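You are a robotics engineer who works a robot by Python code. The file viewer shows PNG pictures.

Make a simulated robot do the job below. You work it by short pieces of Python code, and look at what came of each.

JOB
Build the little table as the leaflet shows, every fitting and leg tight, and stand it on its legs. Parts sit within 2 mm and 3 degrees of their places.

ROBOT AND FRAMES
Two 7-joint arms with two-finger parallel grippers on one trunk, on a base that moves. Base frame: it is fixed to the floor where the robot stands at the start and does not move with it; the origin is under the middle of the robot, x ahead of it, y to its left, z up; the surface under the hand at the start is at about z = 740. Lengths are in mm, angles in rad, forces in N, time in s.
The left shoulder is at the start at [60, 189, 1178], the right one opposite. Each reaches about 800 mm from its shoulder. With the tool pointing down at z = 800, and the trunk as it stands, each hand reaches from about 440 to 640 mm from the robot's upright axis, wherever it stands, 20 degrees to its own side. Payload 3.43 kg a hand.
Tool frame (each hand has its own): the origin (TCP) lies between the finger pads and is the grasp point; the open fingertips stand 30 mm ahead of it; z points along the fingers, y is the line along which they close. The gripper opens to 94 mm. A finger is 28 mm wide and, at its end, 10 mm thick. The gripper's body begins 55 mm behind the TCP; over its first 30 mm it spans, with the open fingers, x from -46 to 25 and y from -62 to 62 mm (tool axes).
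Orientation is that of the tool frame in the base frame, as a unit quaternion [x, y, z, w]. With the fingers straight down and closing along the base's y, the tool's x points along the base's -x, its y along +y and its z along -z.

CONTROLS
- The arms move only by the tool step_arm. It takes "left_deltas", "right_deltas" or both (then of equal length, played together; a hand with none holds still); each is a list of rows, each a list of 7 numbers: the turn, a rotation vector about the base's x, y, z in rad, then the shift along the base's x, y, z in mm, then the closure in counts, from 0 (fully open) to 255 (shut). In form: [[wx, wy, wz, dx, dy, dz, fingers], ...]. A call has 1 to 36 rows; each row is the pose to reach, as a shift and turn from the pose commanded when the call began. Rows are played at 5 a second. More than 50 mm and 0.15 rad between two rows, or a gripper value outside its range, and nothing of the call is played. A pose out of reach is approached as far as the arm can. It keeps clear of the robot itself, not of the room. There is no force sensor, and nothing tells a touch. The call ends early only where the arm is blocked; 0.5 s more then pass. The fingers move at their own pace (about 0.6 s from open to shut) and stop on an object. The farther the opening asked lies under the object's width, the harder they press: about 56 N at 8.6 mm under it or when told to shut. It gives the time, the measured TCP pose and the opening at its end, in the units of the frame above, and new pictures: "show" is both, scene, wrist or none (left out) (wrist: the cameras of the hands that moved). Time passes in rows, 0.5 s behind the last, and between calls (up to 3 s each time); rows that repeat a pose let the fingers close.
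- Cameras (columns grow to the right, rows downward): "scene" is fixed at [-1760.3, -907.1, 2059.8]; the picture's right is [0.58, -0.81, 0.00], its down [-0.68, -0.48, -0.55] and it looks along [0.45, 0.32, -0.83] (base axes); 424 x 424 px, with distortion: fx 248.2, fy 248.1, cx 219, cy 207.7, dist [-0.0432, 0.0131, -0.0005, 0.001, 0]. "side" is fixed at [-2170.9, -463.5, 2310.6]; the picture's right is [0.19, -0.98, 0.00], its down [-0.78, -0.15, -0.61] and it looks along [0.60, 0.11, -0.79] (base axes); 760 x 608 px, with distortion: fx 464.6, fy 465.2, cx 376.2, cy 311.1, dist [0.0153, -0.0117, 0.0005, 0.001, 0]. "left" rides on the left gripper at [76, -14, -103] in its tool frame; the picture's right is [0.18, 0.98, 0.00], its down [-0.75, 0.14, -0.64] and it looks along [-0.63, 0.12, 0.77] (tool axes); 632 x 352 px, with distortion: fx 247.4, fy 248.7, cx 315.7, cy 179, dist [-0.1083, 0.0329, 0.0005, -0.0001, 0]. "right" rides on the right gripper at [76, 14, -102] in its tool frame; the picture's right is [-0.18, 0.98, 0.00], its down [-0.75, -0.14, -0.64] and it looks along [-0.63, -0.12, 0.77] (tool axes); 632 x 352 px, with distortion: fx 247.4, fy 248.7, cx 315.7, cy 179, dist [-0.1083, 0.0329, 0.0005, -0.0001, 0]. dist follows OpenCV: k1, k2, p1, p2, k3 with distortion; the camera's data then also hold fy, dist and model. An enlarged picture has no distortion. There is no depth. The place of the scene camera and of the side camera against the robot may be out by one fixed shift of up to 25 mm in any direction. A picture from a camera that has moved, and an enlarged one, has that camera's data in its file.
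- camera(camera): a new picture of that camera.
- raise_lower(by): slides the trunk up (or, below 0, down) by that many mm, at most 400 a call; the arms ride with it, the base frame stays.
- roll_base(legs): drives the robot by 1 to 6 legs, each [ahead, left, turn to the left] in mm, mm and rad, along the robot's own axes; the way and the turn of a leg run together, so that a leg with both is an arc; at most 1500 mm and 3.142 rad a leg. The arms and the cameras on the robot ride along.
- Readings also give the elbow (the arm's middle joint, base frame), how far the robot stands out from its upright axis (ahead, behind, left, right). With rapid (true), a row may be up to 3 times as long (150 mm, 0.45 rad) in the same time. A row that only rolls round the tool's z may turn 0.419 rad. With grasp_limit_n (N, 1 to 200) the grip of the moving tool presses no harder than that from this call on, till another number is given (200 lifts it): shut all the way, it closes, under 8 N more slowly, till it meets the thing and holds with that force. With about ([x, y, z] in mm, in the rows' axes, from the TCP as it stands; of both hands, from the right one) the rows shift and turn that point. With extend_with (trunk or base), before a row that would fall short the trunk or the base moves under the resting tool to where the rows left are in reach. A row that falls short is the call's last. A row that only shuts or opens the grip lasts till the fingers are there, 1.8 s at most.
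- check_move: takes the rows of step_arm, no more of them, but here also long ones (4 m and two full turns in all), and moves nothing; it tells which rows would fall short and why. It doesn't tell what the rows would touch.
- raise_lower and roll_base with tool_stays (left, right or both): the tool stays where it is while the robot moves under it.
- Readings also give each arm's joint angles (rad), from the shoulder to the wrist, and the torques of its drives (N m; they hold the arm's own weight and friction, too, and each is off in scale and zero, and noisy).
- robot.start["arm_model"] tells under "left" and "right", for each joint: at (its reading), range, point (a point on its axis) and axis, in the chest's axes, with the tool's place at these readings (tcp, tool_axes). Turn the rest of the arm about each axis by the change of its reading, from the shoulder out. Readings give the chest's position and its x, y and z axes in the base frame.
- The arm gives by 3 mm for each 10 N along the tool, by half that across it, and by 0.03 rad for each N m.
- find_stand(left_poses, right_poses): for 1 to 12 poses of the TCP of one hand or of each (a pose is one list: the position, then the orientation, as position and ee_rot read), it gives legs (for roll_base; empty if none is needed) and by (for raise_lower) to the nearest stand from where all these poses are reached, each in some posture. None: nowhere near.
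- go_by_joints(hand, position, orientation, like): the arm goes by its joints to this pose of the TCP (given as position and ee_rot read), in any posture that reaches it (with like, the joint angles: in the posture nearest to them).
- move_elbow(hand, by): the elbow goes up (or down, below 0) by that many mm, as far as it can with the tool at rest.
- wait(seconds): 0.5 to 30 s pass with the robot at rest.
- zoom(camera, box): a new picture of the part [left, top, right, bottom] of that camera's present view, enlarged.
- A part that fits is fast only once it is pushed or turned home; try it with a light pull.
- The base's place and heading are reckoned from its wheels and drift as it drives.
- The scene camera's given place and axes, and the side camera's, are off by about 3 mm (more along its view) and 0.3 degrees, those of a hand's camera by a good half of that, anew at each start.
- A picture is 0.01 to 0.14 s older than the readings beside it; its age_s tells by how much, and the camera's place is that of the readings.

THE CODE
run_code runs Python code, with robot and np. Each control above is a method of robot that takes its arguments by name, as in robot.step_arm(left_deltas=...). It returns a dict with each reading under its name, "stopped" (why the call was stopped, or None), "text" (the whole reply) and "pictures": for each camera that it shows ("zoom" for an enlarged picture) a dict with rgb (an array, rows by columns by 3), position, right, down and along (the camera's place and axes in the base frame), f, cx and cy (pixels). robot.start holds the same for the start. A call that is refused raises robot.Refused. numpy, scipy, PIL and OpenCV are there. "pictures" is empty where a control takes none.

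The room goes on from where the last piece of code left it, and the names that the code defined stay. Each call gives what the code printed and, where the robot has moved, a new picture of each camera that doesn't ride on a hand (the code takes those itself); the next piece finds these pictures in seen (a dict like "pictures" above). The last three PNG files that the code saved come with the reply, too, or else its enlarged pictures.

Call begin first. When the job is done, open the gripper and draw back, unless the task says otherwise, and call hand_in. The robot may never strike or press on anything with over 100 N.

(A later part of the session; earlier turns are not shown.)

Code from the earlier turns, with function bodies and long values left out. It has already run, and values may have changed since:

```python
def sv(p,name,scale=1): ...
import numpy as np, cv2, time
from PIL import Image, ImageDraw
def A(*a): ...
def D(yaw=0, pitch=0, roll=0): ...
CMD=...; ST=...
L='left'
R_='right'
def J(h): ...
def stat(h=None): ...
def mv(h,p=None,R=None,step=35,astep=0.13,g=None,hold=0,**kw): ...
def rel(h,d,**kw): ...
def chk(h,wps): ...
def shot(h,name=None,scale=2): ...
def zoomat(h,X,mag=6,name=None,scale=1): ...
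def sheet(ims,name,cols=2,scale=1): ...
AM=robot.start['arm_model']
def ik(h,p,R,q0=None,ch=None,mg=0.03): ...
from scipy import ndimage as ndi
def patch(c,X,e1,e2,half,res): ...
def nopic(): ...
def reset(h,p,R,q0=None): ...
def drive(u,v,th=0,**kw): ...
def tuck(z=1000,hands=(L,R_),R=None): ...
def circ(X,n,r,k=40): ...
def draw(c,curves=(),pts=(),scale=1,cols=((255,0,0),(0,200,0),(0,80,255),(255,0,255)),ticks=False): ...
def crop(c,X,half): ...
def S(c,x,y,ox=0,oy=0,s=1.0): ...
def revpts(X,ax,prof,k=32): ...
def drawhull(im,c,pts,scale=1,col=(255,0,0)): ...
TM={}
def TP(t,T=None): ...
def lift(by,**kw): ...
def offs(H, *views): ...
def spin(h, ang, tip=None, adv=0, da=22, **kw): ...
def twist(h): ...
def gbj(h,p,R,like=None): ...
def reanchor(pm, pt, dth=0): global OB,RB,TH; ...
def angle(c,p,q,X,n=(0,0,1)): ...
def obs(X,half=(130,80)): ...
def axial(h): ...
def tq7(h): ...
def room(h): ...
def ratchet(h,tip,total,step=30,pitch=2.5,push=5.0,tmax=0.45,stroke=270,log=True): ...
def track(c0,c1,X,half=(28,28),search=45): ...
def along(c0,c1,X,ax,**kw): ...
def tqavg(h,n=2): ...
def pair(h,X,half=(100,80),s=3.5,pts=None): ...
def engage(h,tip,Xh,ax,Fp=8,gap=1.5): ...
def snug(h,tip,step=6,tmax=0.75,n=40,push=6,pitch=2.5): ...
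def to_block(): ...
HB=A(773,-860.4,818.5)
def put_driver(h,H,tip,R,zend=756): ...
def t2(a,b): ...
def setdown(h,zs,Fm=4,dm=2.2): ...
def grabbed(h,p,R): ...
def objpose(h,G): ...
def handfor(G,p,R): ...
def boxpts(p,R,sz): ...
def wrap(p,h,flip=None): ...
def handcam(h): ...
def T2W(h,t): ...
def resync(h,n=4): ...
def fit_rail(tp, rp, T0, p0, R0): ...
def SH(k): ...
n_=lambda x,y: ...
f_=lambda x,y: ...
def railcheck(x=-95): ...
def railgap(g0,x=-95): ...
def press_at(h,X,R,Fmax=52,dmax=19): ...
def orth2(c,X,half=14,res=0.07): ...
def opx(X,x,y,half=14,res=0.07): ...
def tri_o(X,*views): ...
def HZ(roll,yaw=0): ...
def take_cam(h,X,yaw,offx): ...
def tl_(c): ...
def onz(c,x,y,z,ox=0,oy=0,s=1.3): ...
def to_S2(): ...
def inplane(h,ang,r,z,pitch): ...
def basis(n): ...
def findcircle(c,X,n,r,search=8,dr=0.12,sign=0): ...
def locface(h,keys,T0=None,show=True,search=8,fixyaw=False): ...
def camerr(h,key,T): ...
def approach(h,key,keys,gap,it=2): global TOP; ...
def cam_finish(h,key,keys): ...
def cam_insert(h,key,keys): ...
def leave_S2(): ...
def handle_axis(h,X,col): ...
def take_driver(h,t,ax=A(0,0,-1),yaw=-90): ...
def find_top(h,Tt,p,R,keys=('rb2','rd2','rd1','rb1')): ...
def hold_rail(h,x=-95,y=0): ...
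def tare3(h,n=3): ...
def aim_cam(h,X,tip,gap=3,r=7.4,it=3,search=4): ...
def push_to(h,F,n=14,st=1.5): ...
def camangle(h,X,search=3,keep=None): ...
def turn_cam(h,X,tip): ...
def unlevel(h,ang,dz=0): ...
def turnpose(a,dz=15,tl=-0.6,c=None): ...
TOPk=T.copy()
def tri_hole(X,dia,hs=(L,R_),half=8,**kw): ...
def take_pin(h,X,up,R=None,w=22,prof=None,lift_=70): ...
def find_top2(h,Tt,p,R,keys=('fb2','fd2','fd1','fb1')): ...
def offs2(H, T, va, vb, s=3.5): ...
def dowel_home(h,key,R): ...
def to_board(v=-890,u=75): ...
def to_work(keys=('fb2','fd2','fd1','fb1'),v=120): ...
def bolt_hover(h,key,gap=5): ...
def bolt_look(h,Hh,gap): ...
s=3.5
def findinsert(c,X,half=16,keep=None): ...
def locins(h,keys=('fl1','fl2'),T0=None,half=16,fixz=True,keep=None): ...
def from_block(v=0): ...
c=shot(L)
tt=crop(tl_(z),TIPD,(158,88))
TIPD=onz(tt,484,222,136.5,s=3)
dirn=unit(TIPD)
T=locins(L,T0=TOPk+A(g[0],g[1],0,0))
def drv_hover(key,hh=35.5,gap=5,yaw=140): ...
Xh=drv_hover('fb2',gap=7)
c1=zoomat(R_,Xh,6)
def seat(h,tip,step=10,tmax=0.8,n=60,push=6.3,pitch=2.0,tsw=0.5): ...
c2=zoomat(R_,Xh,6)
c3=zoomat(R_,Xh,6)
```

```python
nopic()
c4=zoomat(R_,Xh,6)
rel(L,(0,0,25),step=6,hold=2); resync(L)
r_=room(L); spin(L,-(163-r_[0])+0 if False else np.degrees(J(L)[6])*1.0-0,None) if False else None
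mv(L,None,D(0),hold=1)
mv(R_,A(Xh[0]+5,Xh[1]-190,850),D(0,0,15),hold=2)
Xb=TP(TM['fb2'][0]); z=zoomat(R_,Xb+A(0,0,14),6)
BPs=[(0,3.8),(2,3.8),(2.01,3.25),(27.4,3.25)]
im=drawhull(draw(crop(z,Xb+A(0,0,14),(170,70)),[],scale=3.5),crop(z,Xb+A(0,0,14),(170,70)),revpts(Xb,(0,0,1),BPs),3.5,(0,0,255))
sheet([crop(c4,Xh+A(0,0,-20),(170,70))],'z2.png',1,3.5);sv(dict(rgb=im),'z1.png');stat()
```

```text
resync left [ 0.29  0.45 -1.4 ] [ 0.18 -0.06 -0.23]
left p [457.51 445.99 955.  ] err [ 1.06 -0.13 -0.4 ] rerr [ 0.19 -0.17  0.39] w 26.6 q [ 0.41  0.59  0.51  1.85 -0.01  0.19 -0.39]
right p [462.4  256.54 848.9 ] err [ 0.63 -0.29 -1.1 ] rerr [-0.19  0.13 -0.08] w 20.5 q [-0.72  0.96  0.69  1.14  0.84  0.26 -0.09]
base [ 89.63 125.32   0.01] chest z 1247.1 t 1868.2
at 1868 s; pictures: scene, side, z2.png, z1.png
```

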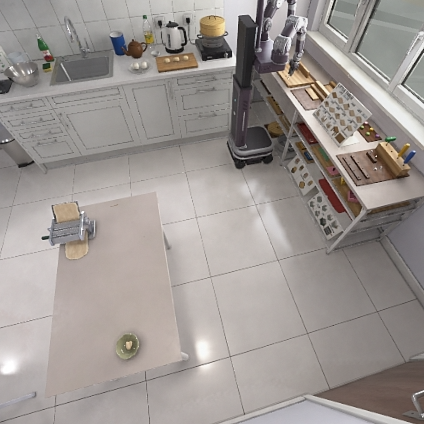

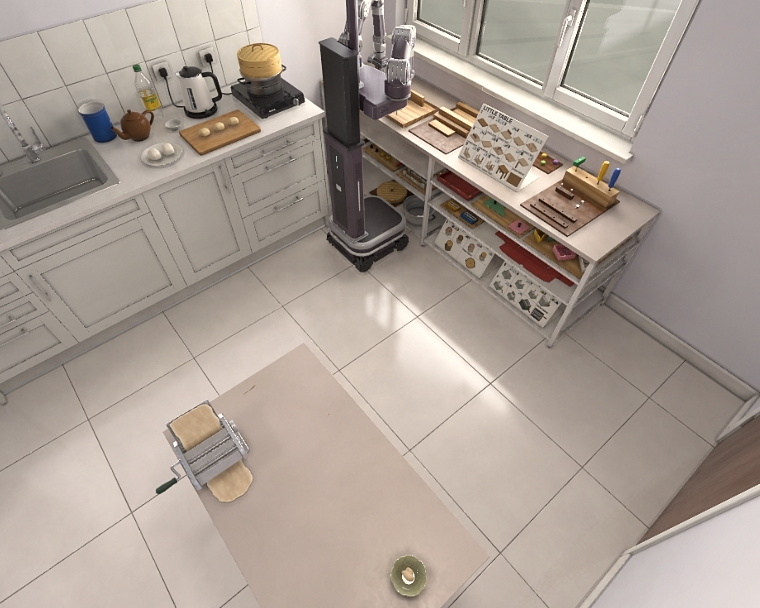

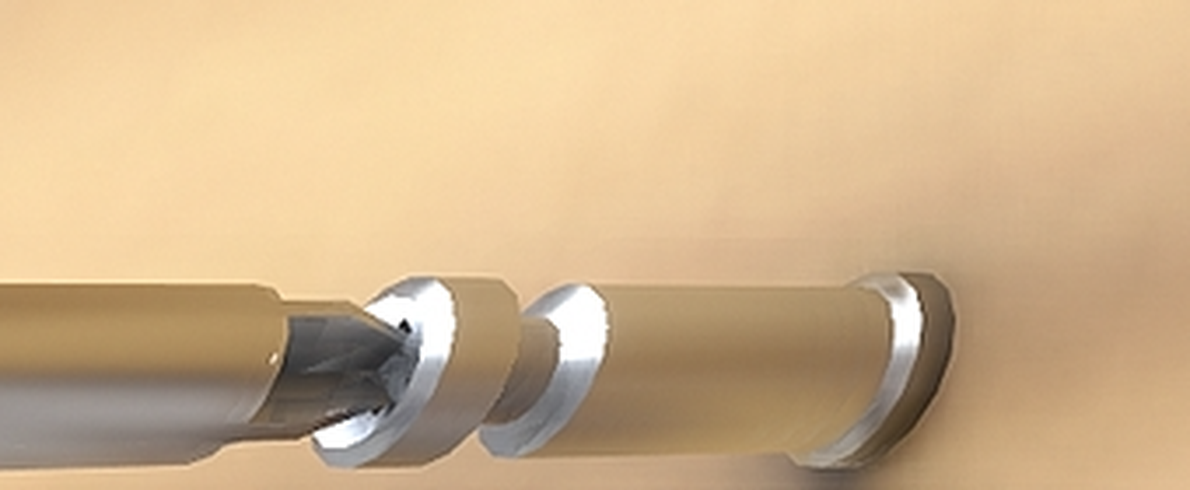

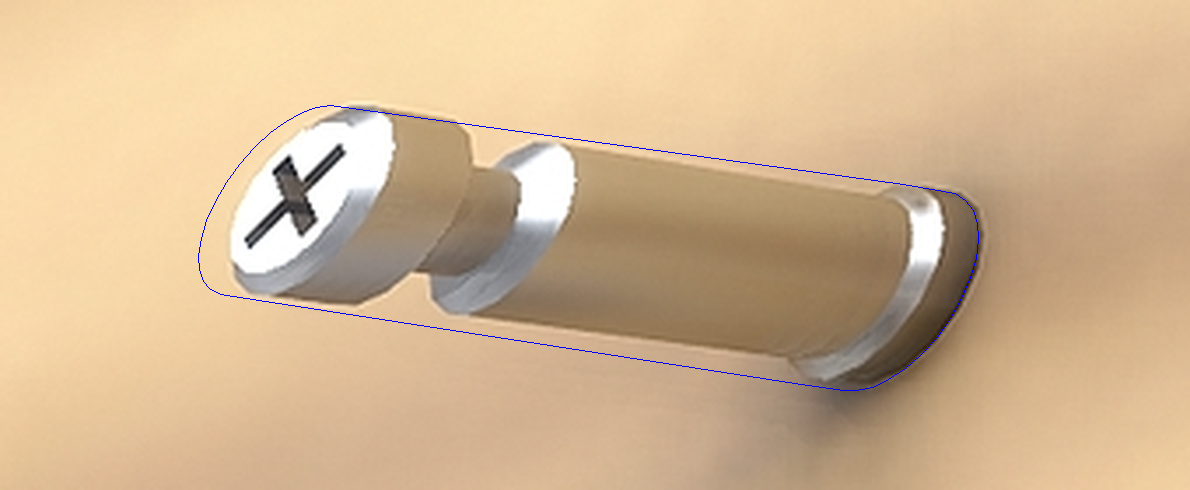

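```python
nopic()
rel(L,(0,0,25)); mv(R_,A(470,90,900),D(0,0,15))
Xh=drv_hover('fb1',gap=7); rel(R_,(-22,0,-25),hold=2)
a,b=pair(L,Xh+A(0,0,3),half=(100,100),s=3.5)
```

```text
at 1876 s; pictures: scene, side, z1.png
```

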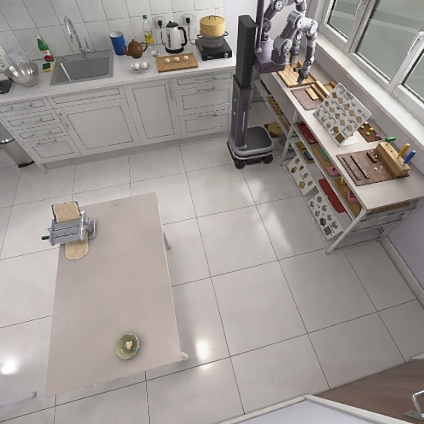

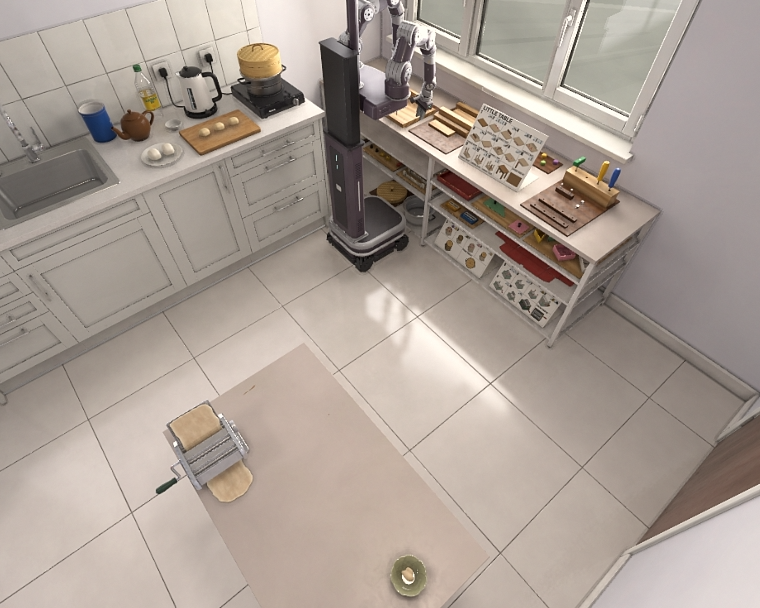

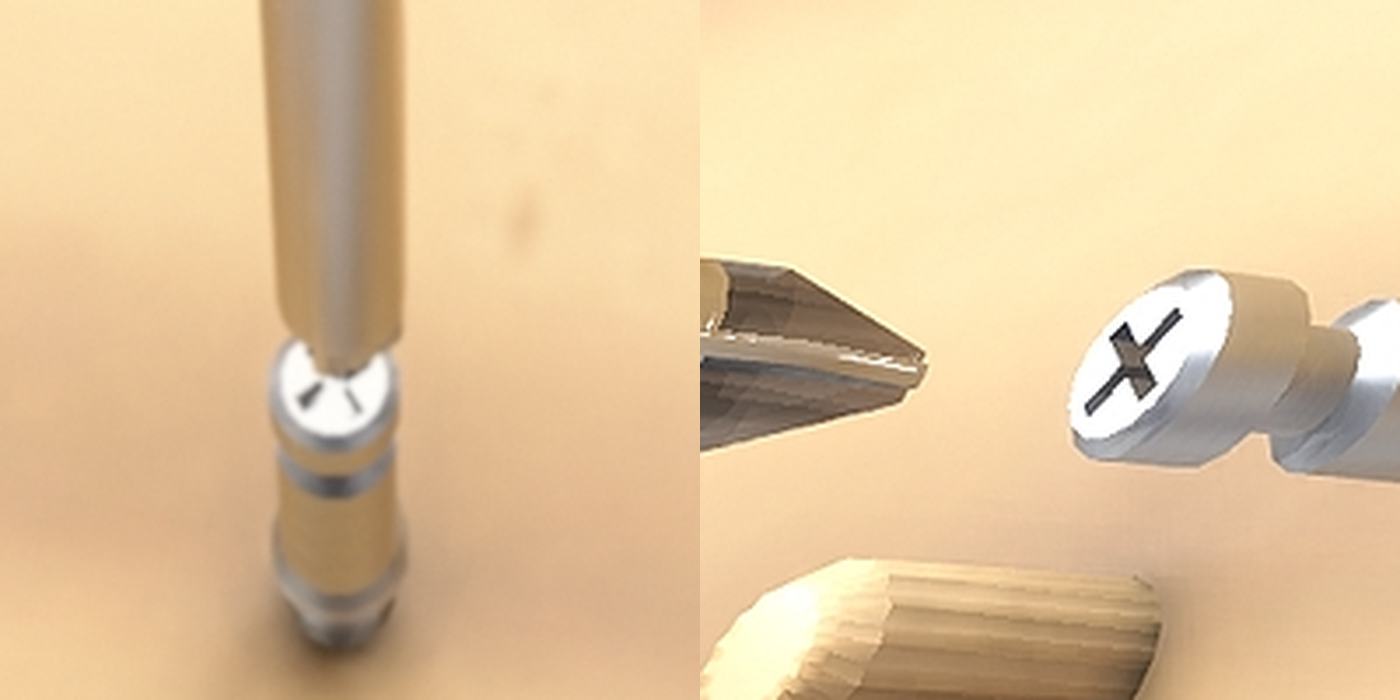

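```python
nopic()
TIPD=onz(a,339,358,136.5,s=3.5);print(TIPD)
d,res=offs(Xh,(S(a,339,358,s=s),S(a,334,382,s=s)),(S(b,216,373,s=s),S(b,434,361,s=s)));print(d,res)
Xe=CMD[L][0]+CMD[L][1]@TIPD-d
engage(L,TIPD,Xe,A(0,0,-1),Fp=12)
Xm=Xh+A(0,0,-17)
c0=zoomat(R_,Xm,6)
n=ratchet(L,TIPD,960,push=5.0,tmax=0.7)
c1=zoomat(R_,Xm,6);sheet([crop(c0,Xm,(220,80)),crop(c1,Xm,(220,80))],'z1.png',1,3)
```

```text
[ -0.35   0.24 136.5 ]
[-1.43 -0.64  8.24] [0.06, 0.06]
engaged at 4.5 (12.475563953753188, 3.162096926272171)
30:0.07/0.2/10N 60:0.21/0.6/13N 90:0.06/0.6/11N 120:0.18/0.6/14N 150:0.24/0.9/16N 180:0.21/0.5/16N 210:0.19/0.9/15N 240:0.17/0.7/16N 270:0.24/0.5/12N 300:0.19/0.7/16N 330:0.22/0.7/16N 360:0.17/0.5/14N 390:0.23/0.5/10N 420:0.25/1.0/17N 450:0.19/0.8/18N 480:0.29/0.7/18N 510:0.27/0.9/14N 540:0.30/0.7/19N 570:0.30/0.8/17N 600:0.21/0.6/19N 630:0.28/0.9/22N 660:0.27/0.7/15N 690:0.21/0.7/20N 720:0.33/0.7/21N 750:0.33/0.7/20N 780:0.40/0.8/20N 810:0.19/0.7/17N 840:0.39/0.8/20N 870:0.18/0.8/16N 900:0.07/0.7/16N 930:0.35/0.8/16N 960:0.31/1.0/21N
at 1946 s; pictures: scene, side, z1.png
```

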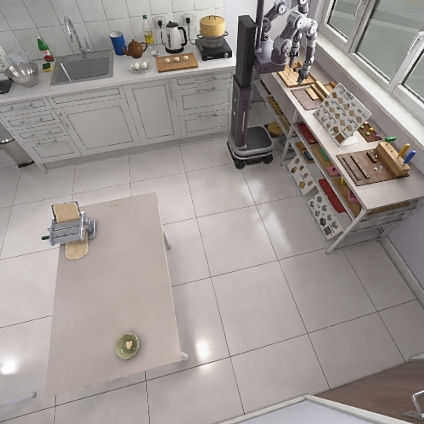

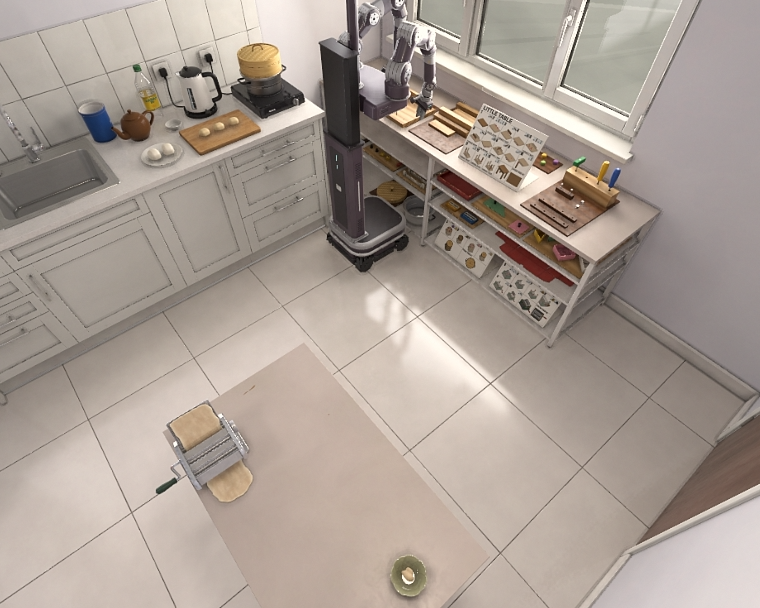

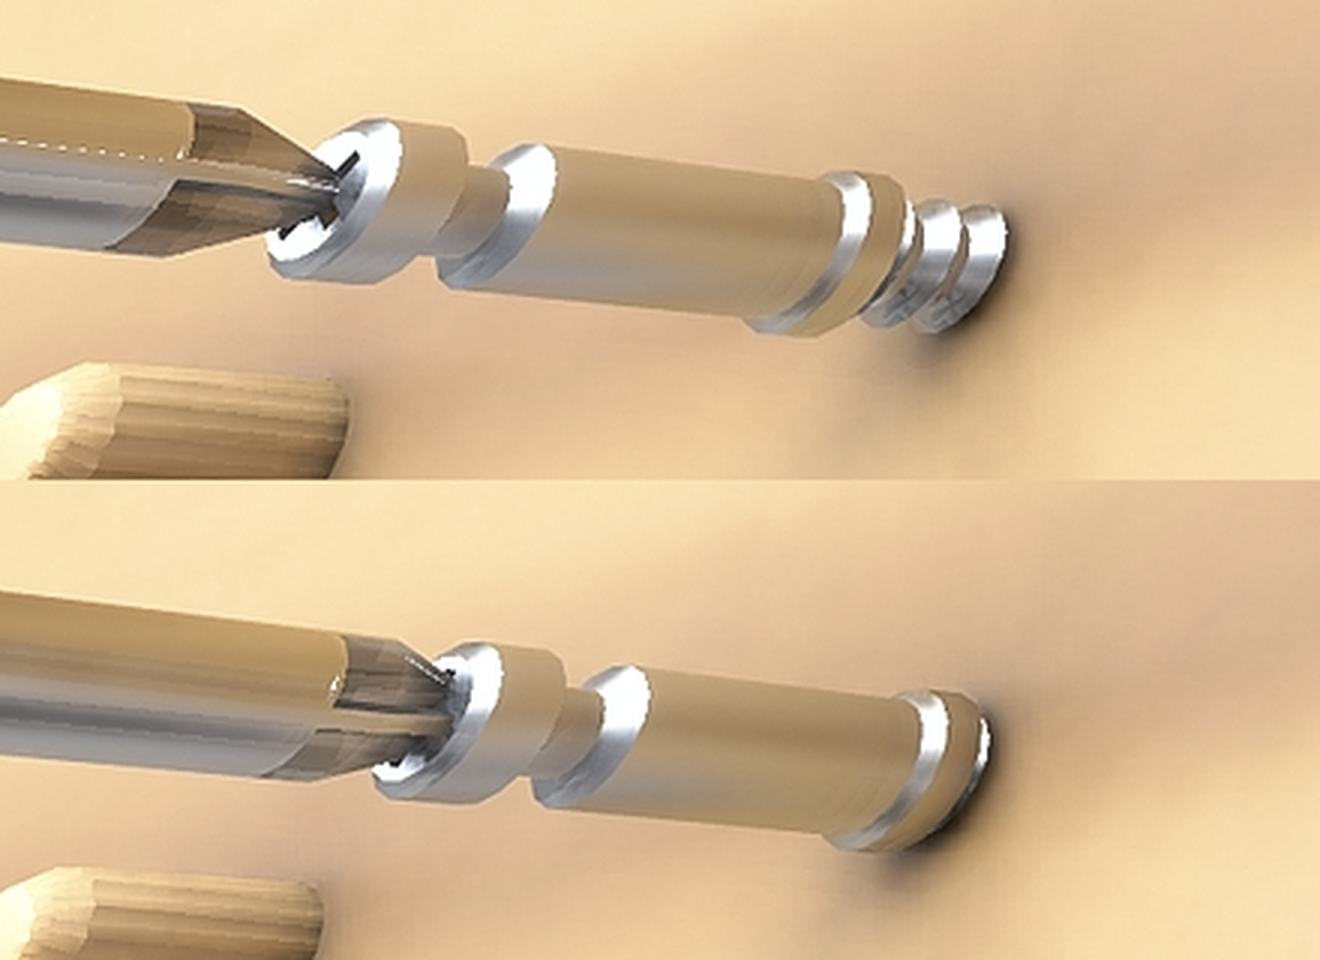

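```python
nopic()
t=seat(L,TIPD,step=7,n=75,tmax=0.9,push=6.0,pitch=2.5)
c2=zoomat(R_,Xm,6);sheet([crop(c1,Xm,(220,80)),crop(c2,Xm,(220,80))],'z1.png',1,3)
```

```text
7:0.34/0.7/20 14:0.34/0.9/19 21:0.33/0.8/19 28:0.36/0.8/17 35:0.38/0.9/22 42:0.38/0.6/21 49:0.39/0.8/17 56:0.32/0.8/16 63:0.21/0.8/14 70:0.28/0.9/24 77:0.35/0.9/20 84:0.30/0.8/20 91:0.23/0.8/15 98:0.33/1.0/17 105:0.29/0.8/17 112:0.32/0.7/15 119:0.32/0.5/19 126:0.07/0.6/17 133:0.13/0.5/14 140:0.07/0.8/19 147:0.30/0.7/19 154:0.41/0.8/16 161:0.23/1.0/15 168:0.36/0.6/17 175:0.36/0.7/20 182:0.36/1.2/17 189:0.40/0.8/22 196:0.24/0.9/18 203:0.24/1.0/20 210:0.32/0.9/18 217:0.41/0.9/21 224:0.70/1.5/18 226:0.16/1.1/19 233:0.52/1.3/14 236:0.89/1.7/19 238:1.55/1.3/24
at 1979 s; pictures: scene, side, z1.png
```

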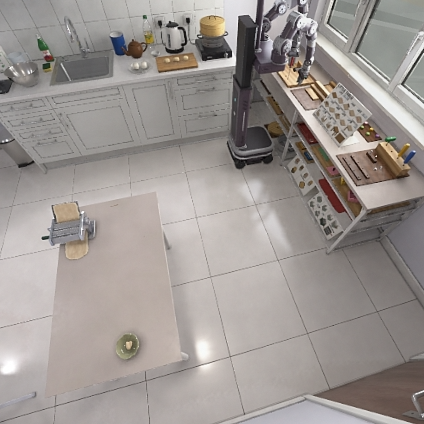

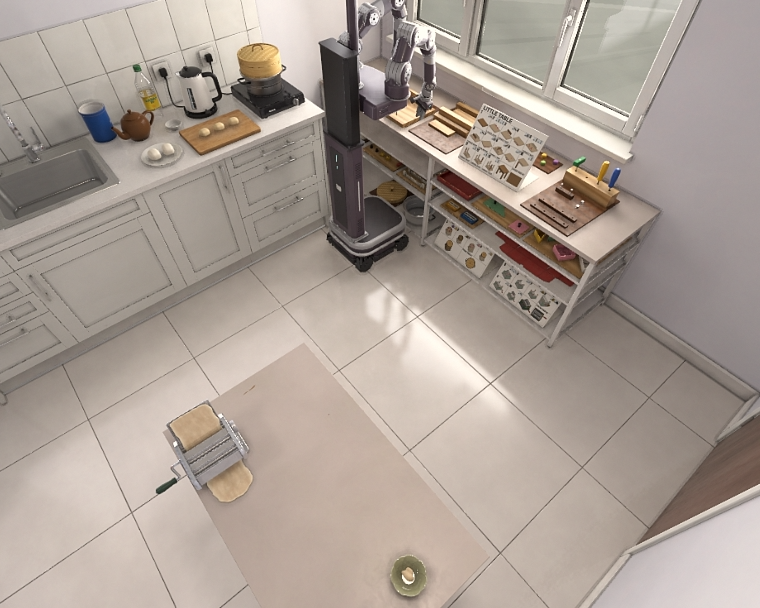

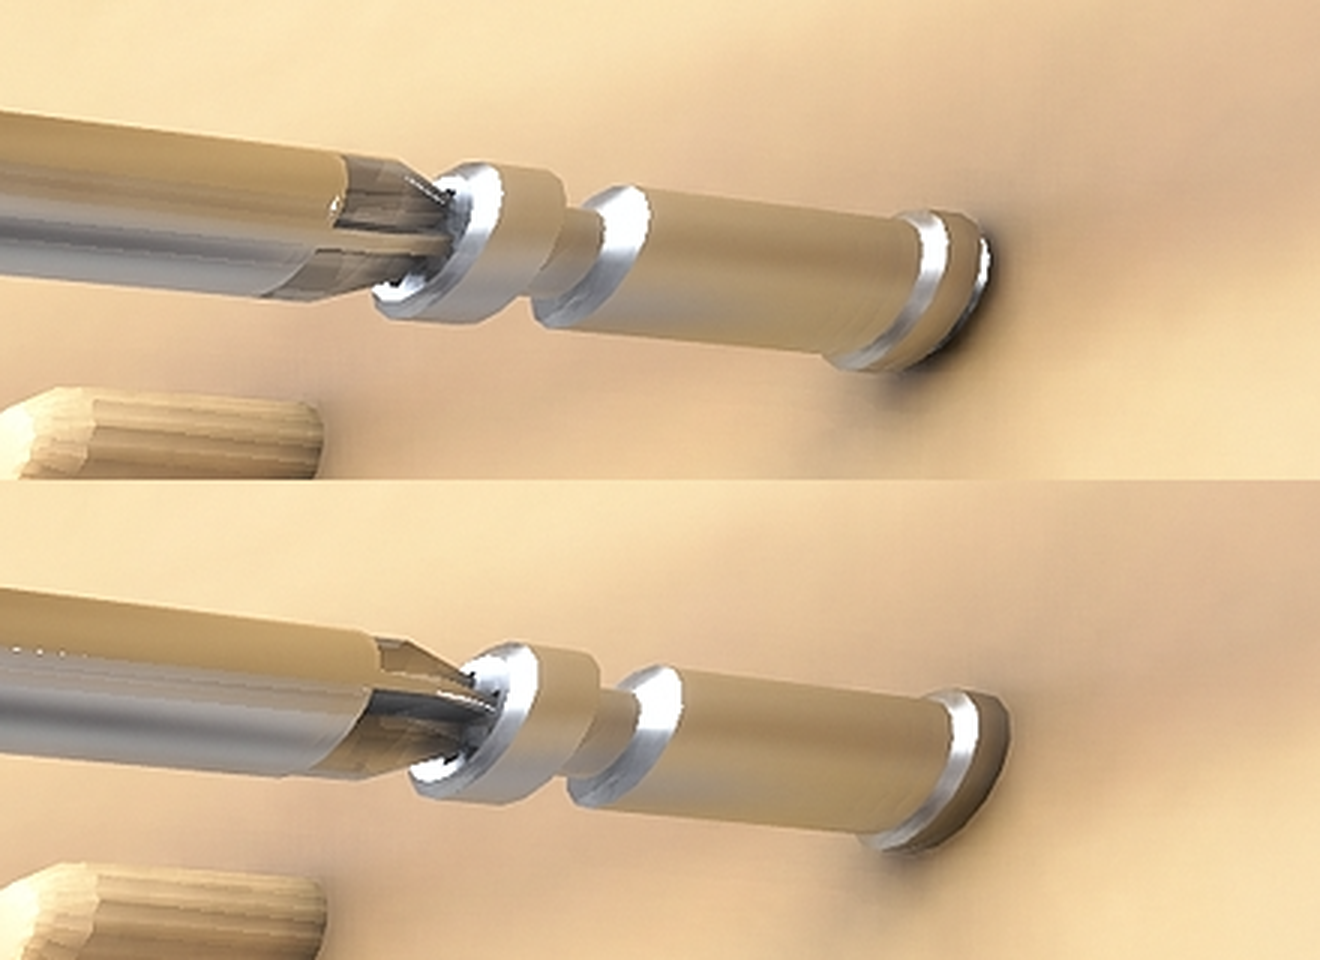

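```python
nopic()
spin(L,-6,TIPD,dev=20); rel(L,(0,0,35),step=6,hold=1,dev=20); mv(L,None,D(0),hold=1)
mv(R_,A(420,-50,950),D(0))
mv(L,A(480,360,1000),D(0),hold=2); T=locins(L); 
z=zoomat(L,T2W(L,TIPD),6);tt=crop(tl_(z),TIPD,(158,88))
sv(dict(rgb=draw(tt,[circ(TIPD-dirn*5,dirn,3.0),circ(TIPD,dirn,0.8)],[TIPD],scale=3,cols=((255,0,0),(0,255,0)))),'z2.png')
TOPk=A(T[0],T[1],770.9,T[3]);TOP=TOPk.copy()
tuck(1080); drive(0,60,0); 
def to_block(u=90):
    drive(0,-760,0);drive(0,-800,-np.pi/2);drive(u,-800,-np.pi/2)
to_block()
mv(L,A(600,-860,1110),D(-90)); mv(L,A(HB[0]-55,HB[1]+10,1110),D(-90),hold=2)
c=shot(L); sv(dict(rgb=draw(c,[circ(HB,(0,0,1),5.5)],[T2W(L,TIPD)],scale=2)),'z1.png')
```

```text
Traceback (most recent call last):
  File "code177", line 2, in <module>
    spin(L,-6,TIPD,dev=20); rel(L,(0,0,35),step=6,hold=1,dev=20); mv(L,None,D(0),hold=1)
                            ~~~^^^^^^^^^^^^^^^^^^^^^^^^^^^^^^^^^
Stop: CHECK: left hand would fall short: row 4, 5, 6, 7 (row 4: the arm can't take that pose from this posture; short by 4.0 mm and 0.0 rad; another posture of the arm reaches the last pose; with extend_with the robot looks for a place from which the rows are in reach)
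at 1980 s; pictures: scene, side
```

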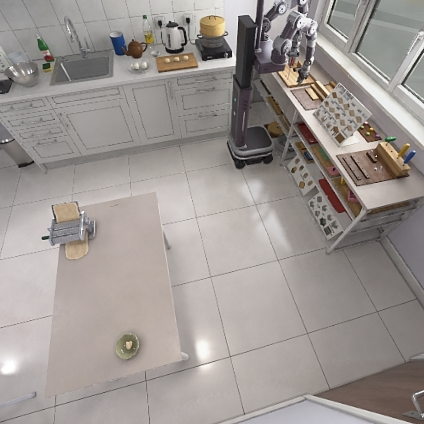

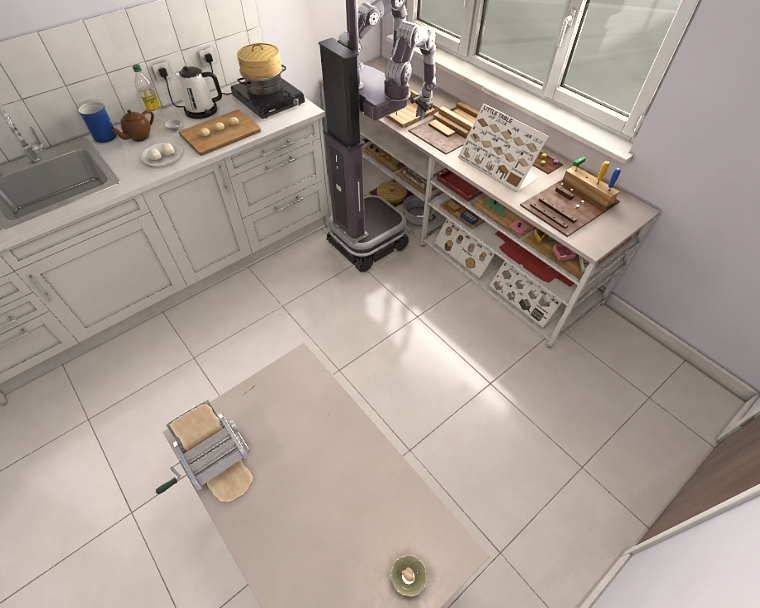

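```python
nopic()
stat(); print(room(L)); print(chk(L,[(CMD[L][0]+A(0,0,k),None) for k in (6,12,16,20,30)]))
```

```text
left p [454.31 277.44 930.5 ] err [-2.05  0.09  5.88] rerr [ 0.15 -0.46  0.24] w 26.7 q [-0.11  0.79  0.26  2.09 -2.5   0.   -2.23]
right p [463.06  77.16 863.2 ] err [-1.28  0.33 -1.8 ] rerr [-0.09  0.18 -0.07] w 20.5 q [-0.28  0.53  1.24  1.13  1.    0.3  -0.69]
base [ 89.7  125.39   0.01] chest z 1245.8 t 1980.0
(np.float64(35.40879173908487), np.float64(291.1771514854844))
left hand would fall short: row 5 (row 5: the arm can't take that pose from this posture; short by 10.0 mm and 0.0 rad; another posture of the arm reaches the last pose; with extend_with the robot looks for a place from which the rows are in reach)
at 1980 s; pictures: scene, side
```

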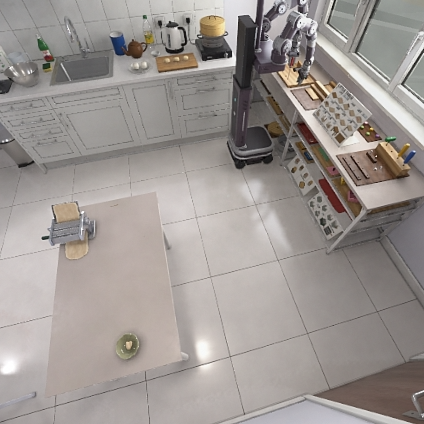

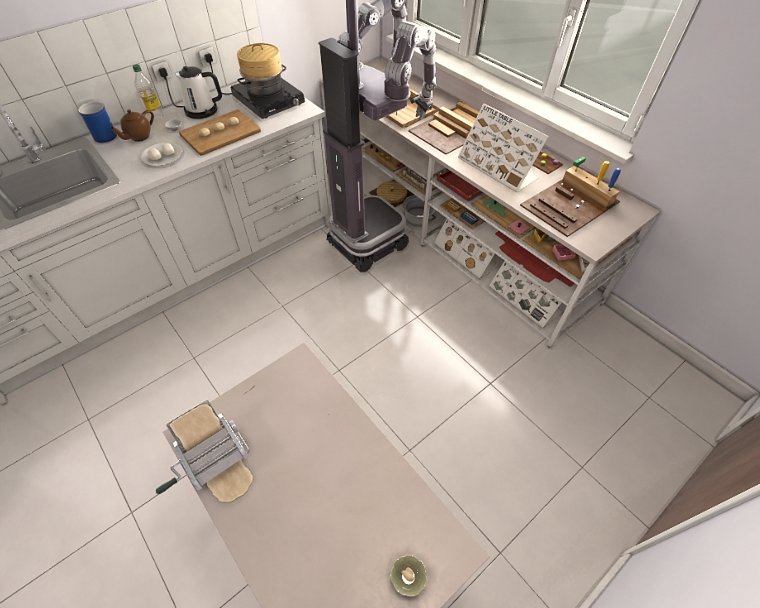

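```python
nopic()
rel(L,(0,0,18),step=6,hold=1,dev=20); stat(L)
mv(R_,A(420,-60,930),D(0))
lift(110); stat()
print(room(L))
q,e=ik(L,A(500,330,1070),D(0),[0,.5,.3,1.7,0,.6,0]);print(q,e)
```

```text
left p [455.52 277.77 942.2 ] err [-0.84  0.41 -0.42] rerr [ 0.1  -0.05  0.38] w 26.7 q [-0.11  0.87  0.03  2.23 -2.5   0.   -2.23]
left p [ 457.12  276.81 1051.8 ] err [ 0.76 -0.54 -0.82] rerr [ 0.1  -0.05  0.38] w 26.7 q [-0.11  0.97 -0.15  2.32 -2.54  0.   -2.19]
right p [ 421.25  -59.4  1035.7 ] err [ 1.25  0.6  -4.3 ] rerr [-0.09  0.21 -0.07] w 20.5 q [-0.03  0.48  0.77  1.89  0.62 -0.   -0.59]
base [ 89.7  125.39   0.01] chest z 1353.9 t 1984.5
(np.float64(37.700622919608165), np.float64(288.88532030496106))
[ 0.05  0.6   0.49  1.8  -0.    0.26 -0.05] 9.199227711200744e-06
at 1985 s; pictures: scene, side
```

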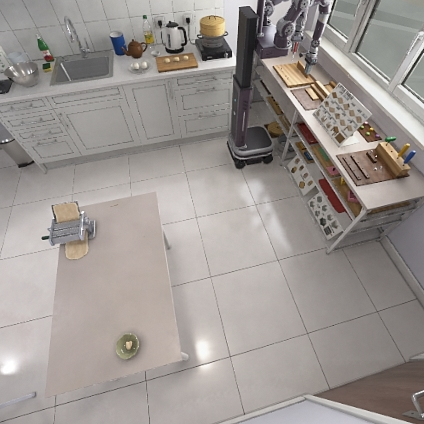

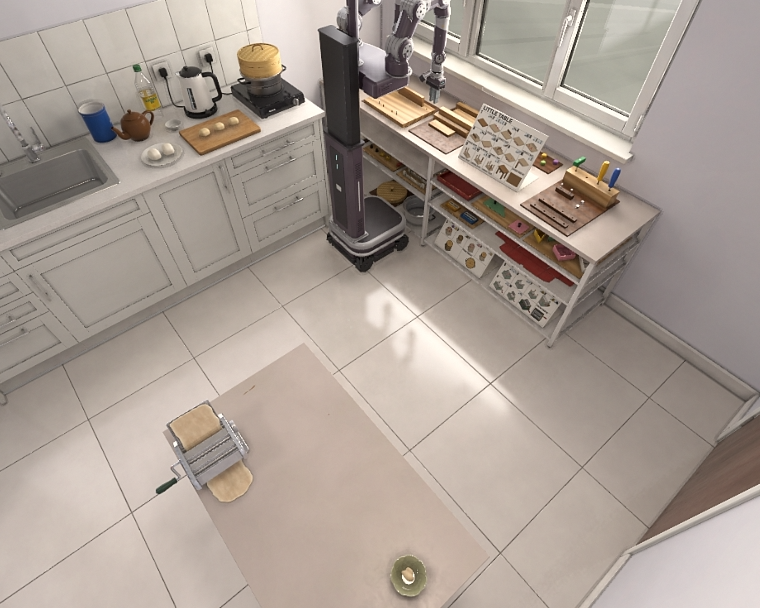

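```python
nopic()
reset(L,A(480,330,1160),D(0)); reset(R_,A(420,-60,1160),D(0)); stat()
lift(1258-ST['chest position'][2])
mv(L,A(490,360,1030),D(0),hold=2); T=locins(L); 
z=zoomat(L,T2W(L,TIPD),6);tt=crop(tl_(z),TIPD,(158,88))
sv(dict(rgb=draw(tt,[circ(TIPD-dirn*5,dirn,3.0),circ(TIPD,dirn,0.8)],[TIPD],scale=3,cols=((255,0,0),(0,255,0)))),'z2.png')
TOPk=A(T[0],T[1],770.9,T[3]);TOP=TOPk.copy()
tuck(1080); drive(0,60,0); 
def to_block(u=90):
    drive(0,-760,0);drive(0,-800,-np.pi/2);drive(u,-800,-np.pi/2)
to_block()
mv(L,A(600,-860,1110),D(-90)); mv(L,A(HB[0]-55,HB[1]+10,1110),D(-90),hold=2)
c=shot(L); sv(dict(rgb=draw(c,[circ(HB,(0,0,1),5.5)],[T2W(L,TIPD)],scale=2)),'z1.png')
```

```text
Traceback (most recent call last):
  File "code180", line 2, in <module>
    reset(L,A(480,330,1160),D(0)); reset(R_,A(420,-60,1160),D(0)); stat()
    ~~~~~^^^^^^^^^^^^^^^^^^^^^^^^
  File "code17", line 8, in reset
    return gbj(h,p,R,like=q)
Refused: it found no way there; nothing moved
at 1985 s; pictures: scene, side
```

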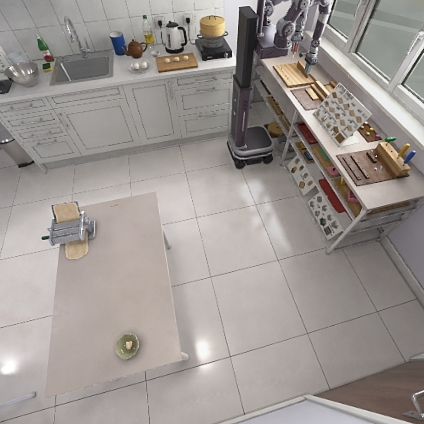

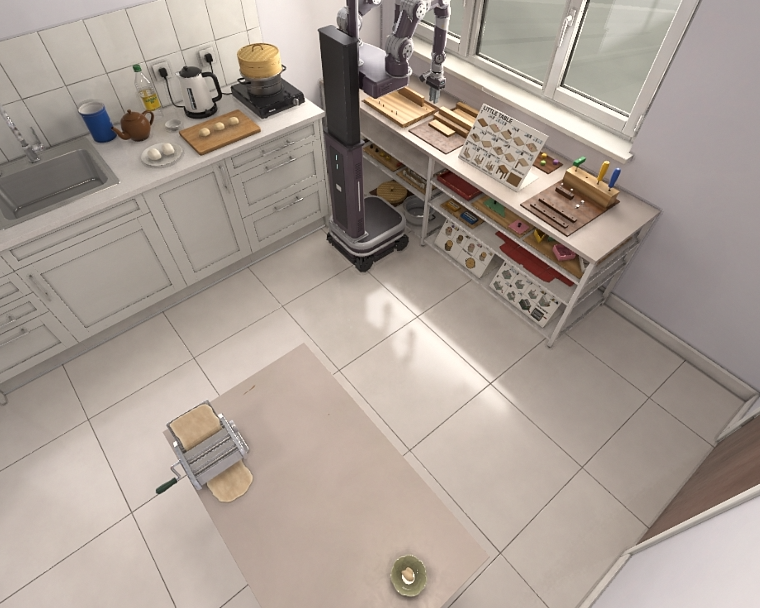

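```python
nopic()
print(AM[L]['range'])
ok=False
for p,R in ((A(500,330,1080),D(0)),(A(480,300,1060),D(20)),(A(520,300,1100),D(0,15)),(A(500,330,1120),D(20))):
    try:
        reset(L,p,R);ok=True;break
    except robot.Refused as e: print(p,e)
stat()
```

```text
[[-2.25147, 2.25147], [-0.31416, 2.70526], [-0.45379, 1.65806], [0.03491, 2.56563], [-2.86234, 2.86234], [-2.00713, 0.95993], [-3.00197, 3.00197]]
[ 500.  330. 1080.] it found no way there; nothing moved
[ 480.  300. 1060.] it found no way there; nothing moved
[ 520.  300. 1100.] it found no way there; nothing moved
[ 500.  330. 1120.] it found no way there; nothing moved
left p [ 457.12  276.81 1051.8 ] err [ 0.76 -0.54 -0.82] rerr [ 0.1  -0.05  0.38] w 26.7 q [-0.11  0.97 -0.15  2.32 -2.54  0.   -2.19]
right p [ 421.25  -59.4  1035.7 ] err [ 1.25  0.6  -4.3 ] rerr [-0.09  0.21 -0.07] w 20.5 q [-0.03  0.48  0.77  1.89  0.62 -0.   -0.59]
base [ 89.7  125.39   0.01] chest z 1353.9 t 1984.5
at 1985 s; pictures: scene, side
```

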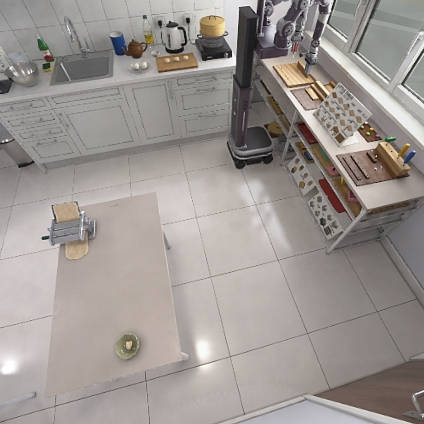

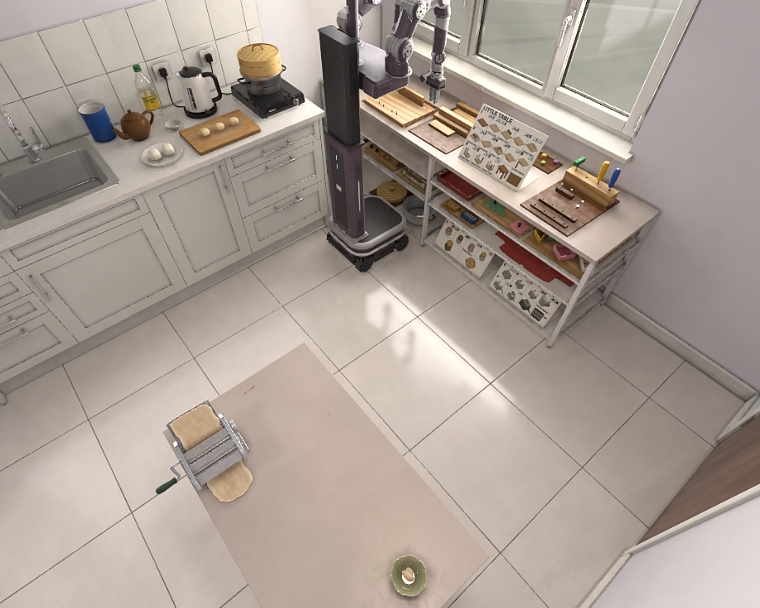

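```python
nopic()
print(np.degrees(np.arctan2(-CMD[L][1][1,0],-CMD[L][1][0,0])))
for i in range(5):
    spin(L,-54);print(J(L))
print(np.degrees(np.arctan2(-CMD[L][1][1,0],-CMD[L][1][0,0])))
```

```text
82.01987297741367
[-0.11  0.96 -0.15  2.32 -2.06 -0.   -1.73]
[-0.11  0.96 -0.15  2.33 -1.58  0.   -1.26]
[-0.11  0.96 -0.15  2.33 -1.11  0.   -0.8 ]
[-0.12  0.95 -0.13  2.32 -0.63  0.   -0.34]
[-0.11  0.94 -0.11  2.31 -0.14  0.    0.12]
-7.980127022586379
at 1991 s; pictures: scene, side
```

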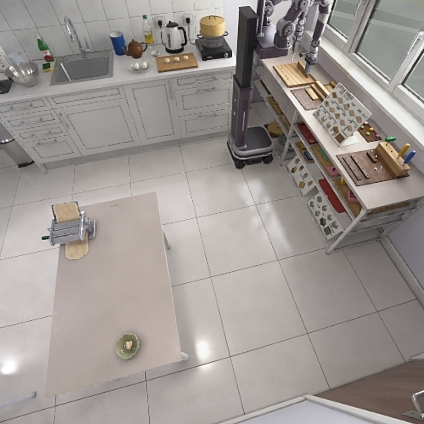

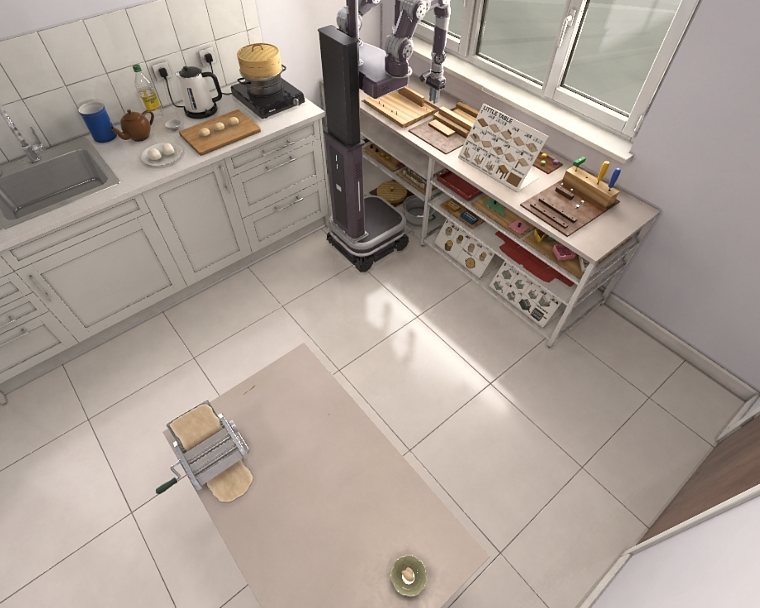

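```python
nopic()
mv(L,A(490,300,1130),D(-3)); mv(R_,A(430,-62,1130),D(0)); stat()
lift(1258-ST['chest position'][2])
mv(L,A(490,360,1030),D(0),hold=2); T=locins(L); 
z=zoomat(L,T2W(L,TIPD),6);tt=crop(tl_(z),TIPD,(158,88))
sv(dict(rgb=draw(tt,[circ(TIPD-dirn*5,dirn,3.0),circ(TIPD,dirn,0.8)],[TIPD],scale=3,cols=((255,0,0),(0,255,0)))),'z2.png')
TOPk=A(T[0],T[1],770.9,T[3]);TOP=TOPk.copy()
tuck(1080); drive(0,60,0); 
def to_block(u=90):
    drive(0,-760,0);drive(0,-800,-np.pi/2);drive(u,-800,-np.pi/2)
to_block()
mv(L,A(600,-860,1110),D(-90)); mv(L,A(HB[0]-55,HB[1]+10,1110),D(-90),hold=2)
c=shot(L); sv(dict(rgb=draw(c,[circ(HB,(0,0,1),5.5)],[T2W(L,TIPD)],scale=2)),'z1.png')
```

```text
left p [ 489.86  298.57 1129.  ] err [-0.14 -1.43 -1.  ] rerr [0.11 0.04 0.41] w 26.7 q [-0.04  0.77 -0.2   2.28 -0.    0.3  -0.01]
right p [ 429.98  -61.01 1126.4 ] err [-0.02  0.99 -3.6 ] rerr [-0.09  0.21 -0.07] w 20.5 q [-0.02  0.63 -0.04  2.43 -0.01  0.13  0.03]
base [ 89.56 125.39   0.01] chest z 1355.3 t 1993.6
locins: only ['fl2']
Traceback (most recent call last):
  File "code183", line 7, in <module>
    TOPk=A(T[0],T[1],770.9,T[3]);TOP=TOPk.copy()
           ~^^^
TypeError: 'NoneType' object is not subscriptable
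at 1996 s; pictures: scene, side, z2.png
```

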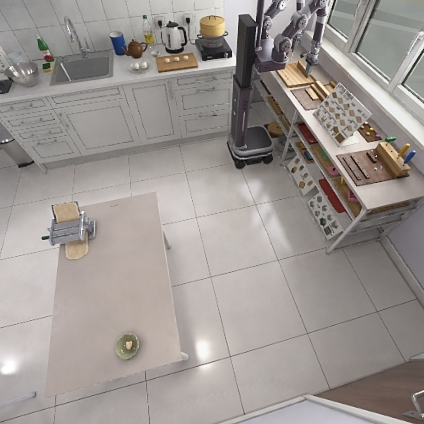

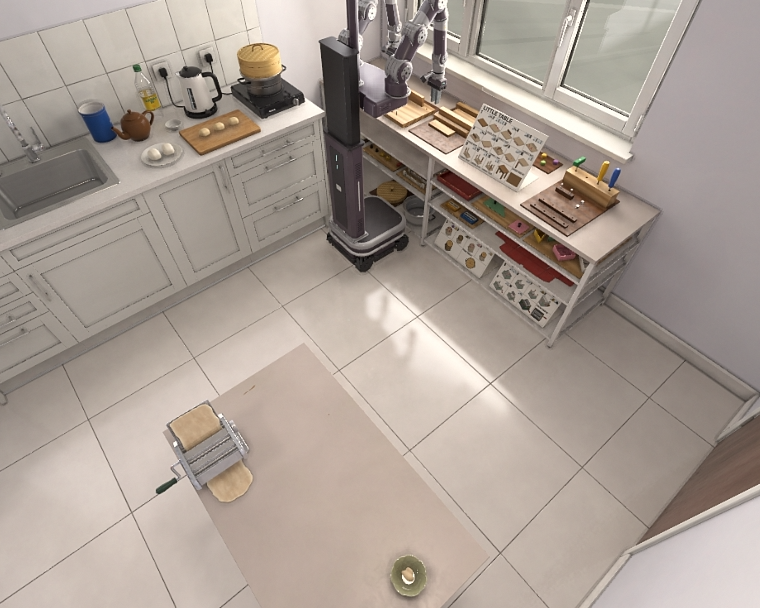

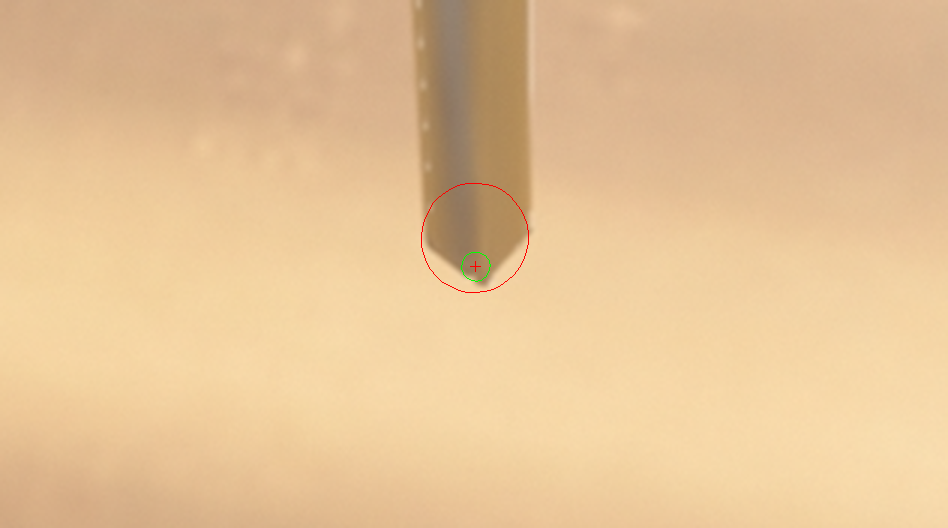

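```python
nopic()
def findinsert(c,X,half=16,keep=None):
    res=0.1;e1,e2=A(0,-1,0),A(-1,0,0);im,ok,s=patch(c,X,e1,e2,half,res)
    if ok.mean()<0.3: return None
    g=cv2.GaussianBlur(im.astype(np.float32),(0,0),1.5)[...,:2].mean(2)
    m=(g<0.42*np.median(g[ok]))&ok;m=ndi.binary_opening(ndi.binary_fill_holes(m),iterations=8)
    lab,k=ndi.label(m);best=None
    for i in range(1,k+1):
        b=lab==i;d=2*np.sqrt(b.sum()/np.pi)*res
        if not 4.5<d<8.6: continue
        ys,xs=np.nonzero(b);ev=np.linalg.eigvalsh(np.cov(xs,ys))
        if ev[1]/ev[0]>1.7: continue
        x=xs.mean()*res-half;y=ys.mean()*res-half
        if best is None or np.hypot(x,y)<best[0]: best=(np.hypot(x,y),A(X)+x*e1+y*e2,d)
    if best is None: return None
    o=c['position'];Y=best[1]+(best[1]-o)*1.45/(o[2]-best[1][2]);Y[2]=X[2]
    if keep is not None:
        im,_,_=patch(c,Y,e1,e2,7,0.05);I=Image.fromarray(im);ImageDraw.Draw(I).ellipse([140-92,140-92,140+92,140+92],outline=(255,0,0));keep.append(np.array(I))
    return Y,best[2]
ims=[];T=locins(L,keep=ims);sheet(ims,'z1.png',2,2)
```

```text
locins: only ['fl2']
at 1996 s; pictures: z1.png
```

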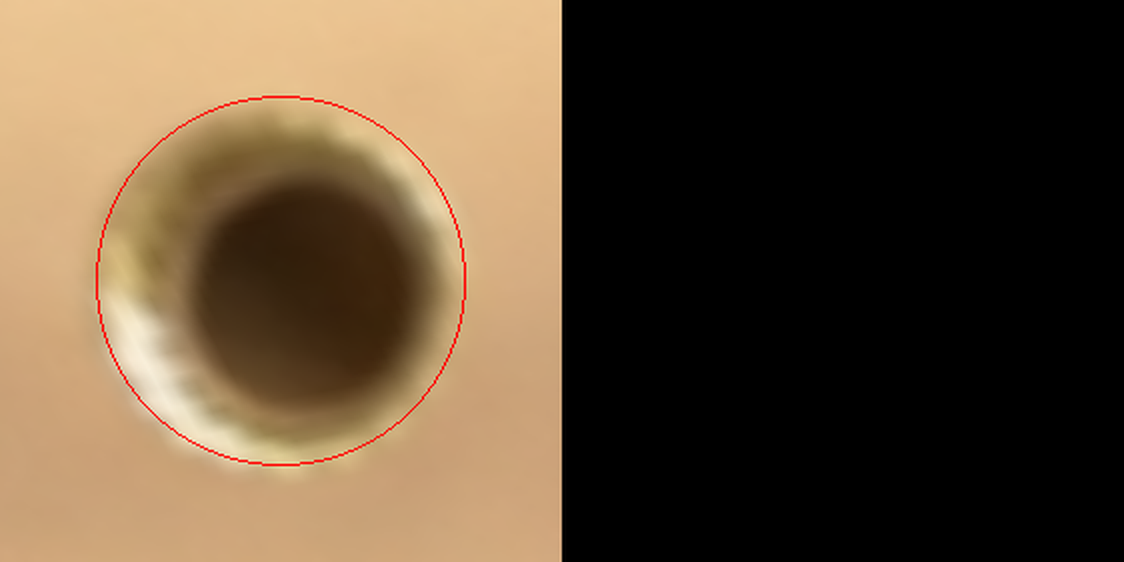

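```python
nopic()
mv(L,A(455,350,1030),D(0),hold=2); T=locins(L); 
TOPk=A(T[0],T[1],770.9,T[3]);TOP=TOPk.copy()
tuck(1080); drive(0,60,0); 
def to_block(u=90):
    drive(0,-760,0);drive(0,-800,-np.pi/2);drive(u,-800,-np.pi/2)
to_block()
mv(L,A(600,-860,1110),D(-90)); mv(L,A(HB[0]-55,HB[1]+10,1110),D(-90),hold=2)
c=shot(L); sv(dict(rgb=draw(c,[circ(HB,(0,0,1),5.5)],[T2W(L,TIPD)],scale=2)),'z1.png')
```

```text
locins ['fl1', 'fl2'] [551.99 360.78 770.88  -0.36] res 0.47
at 2020 s; pictures: scene, side, z1.png
```

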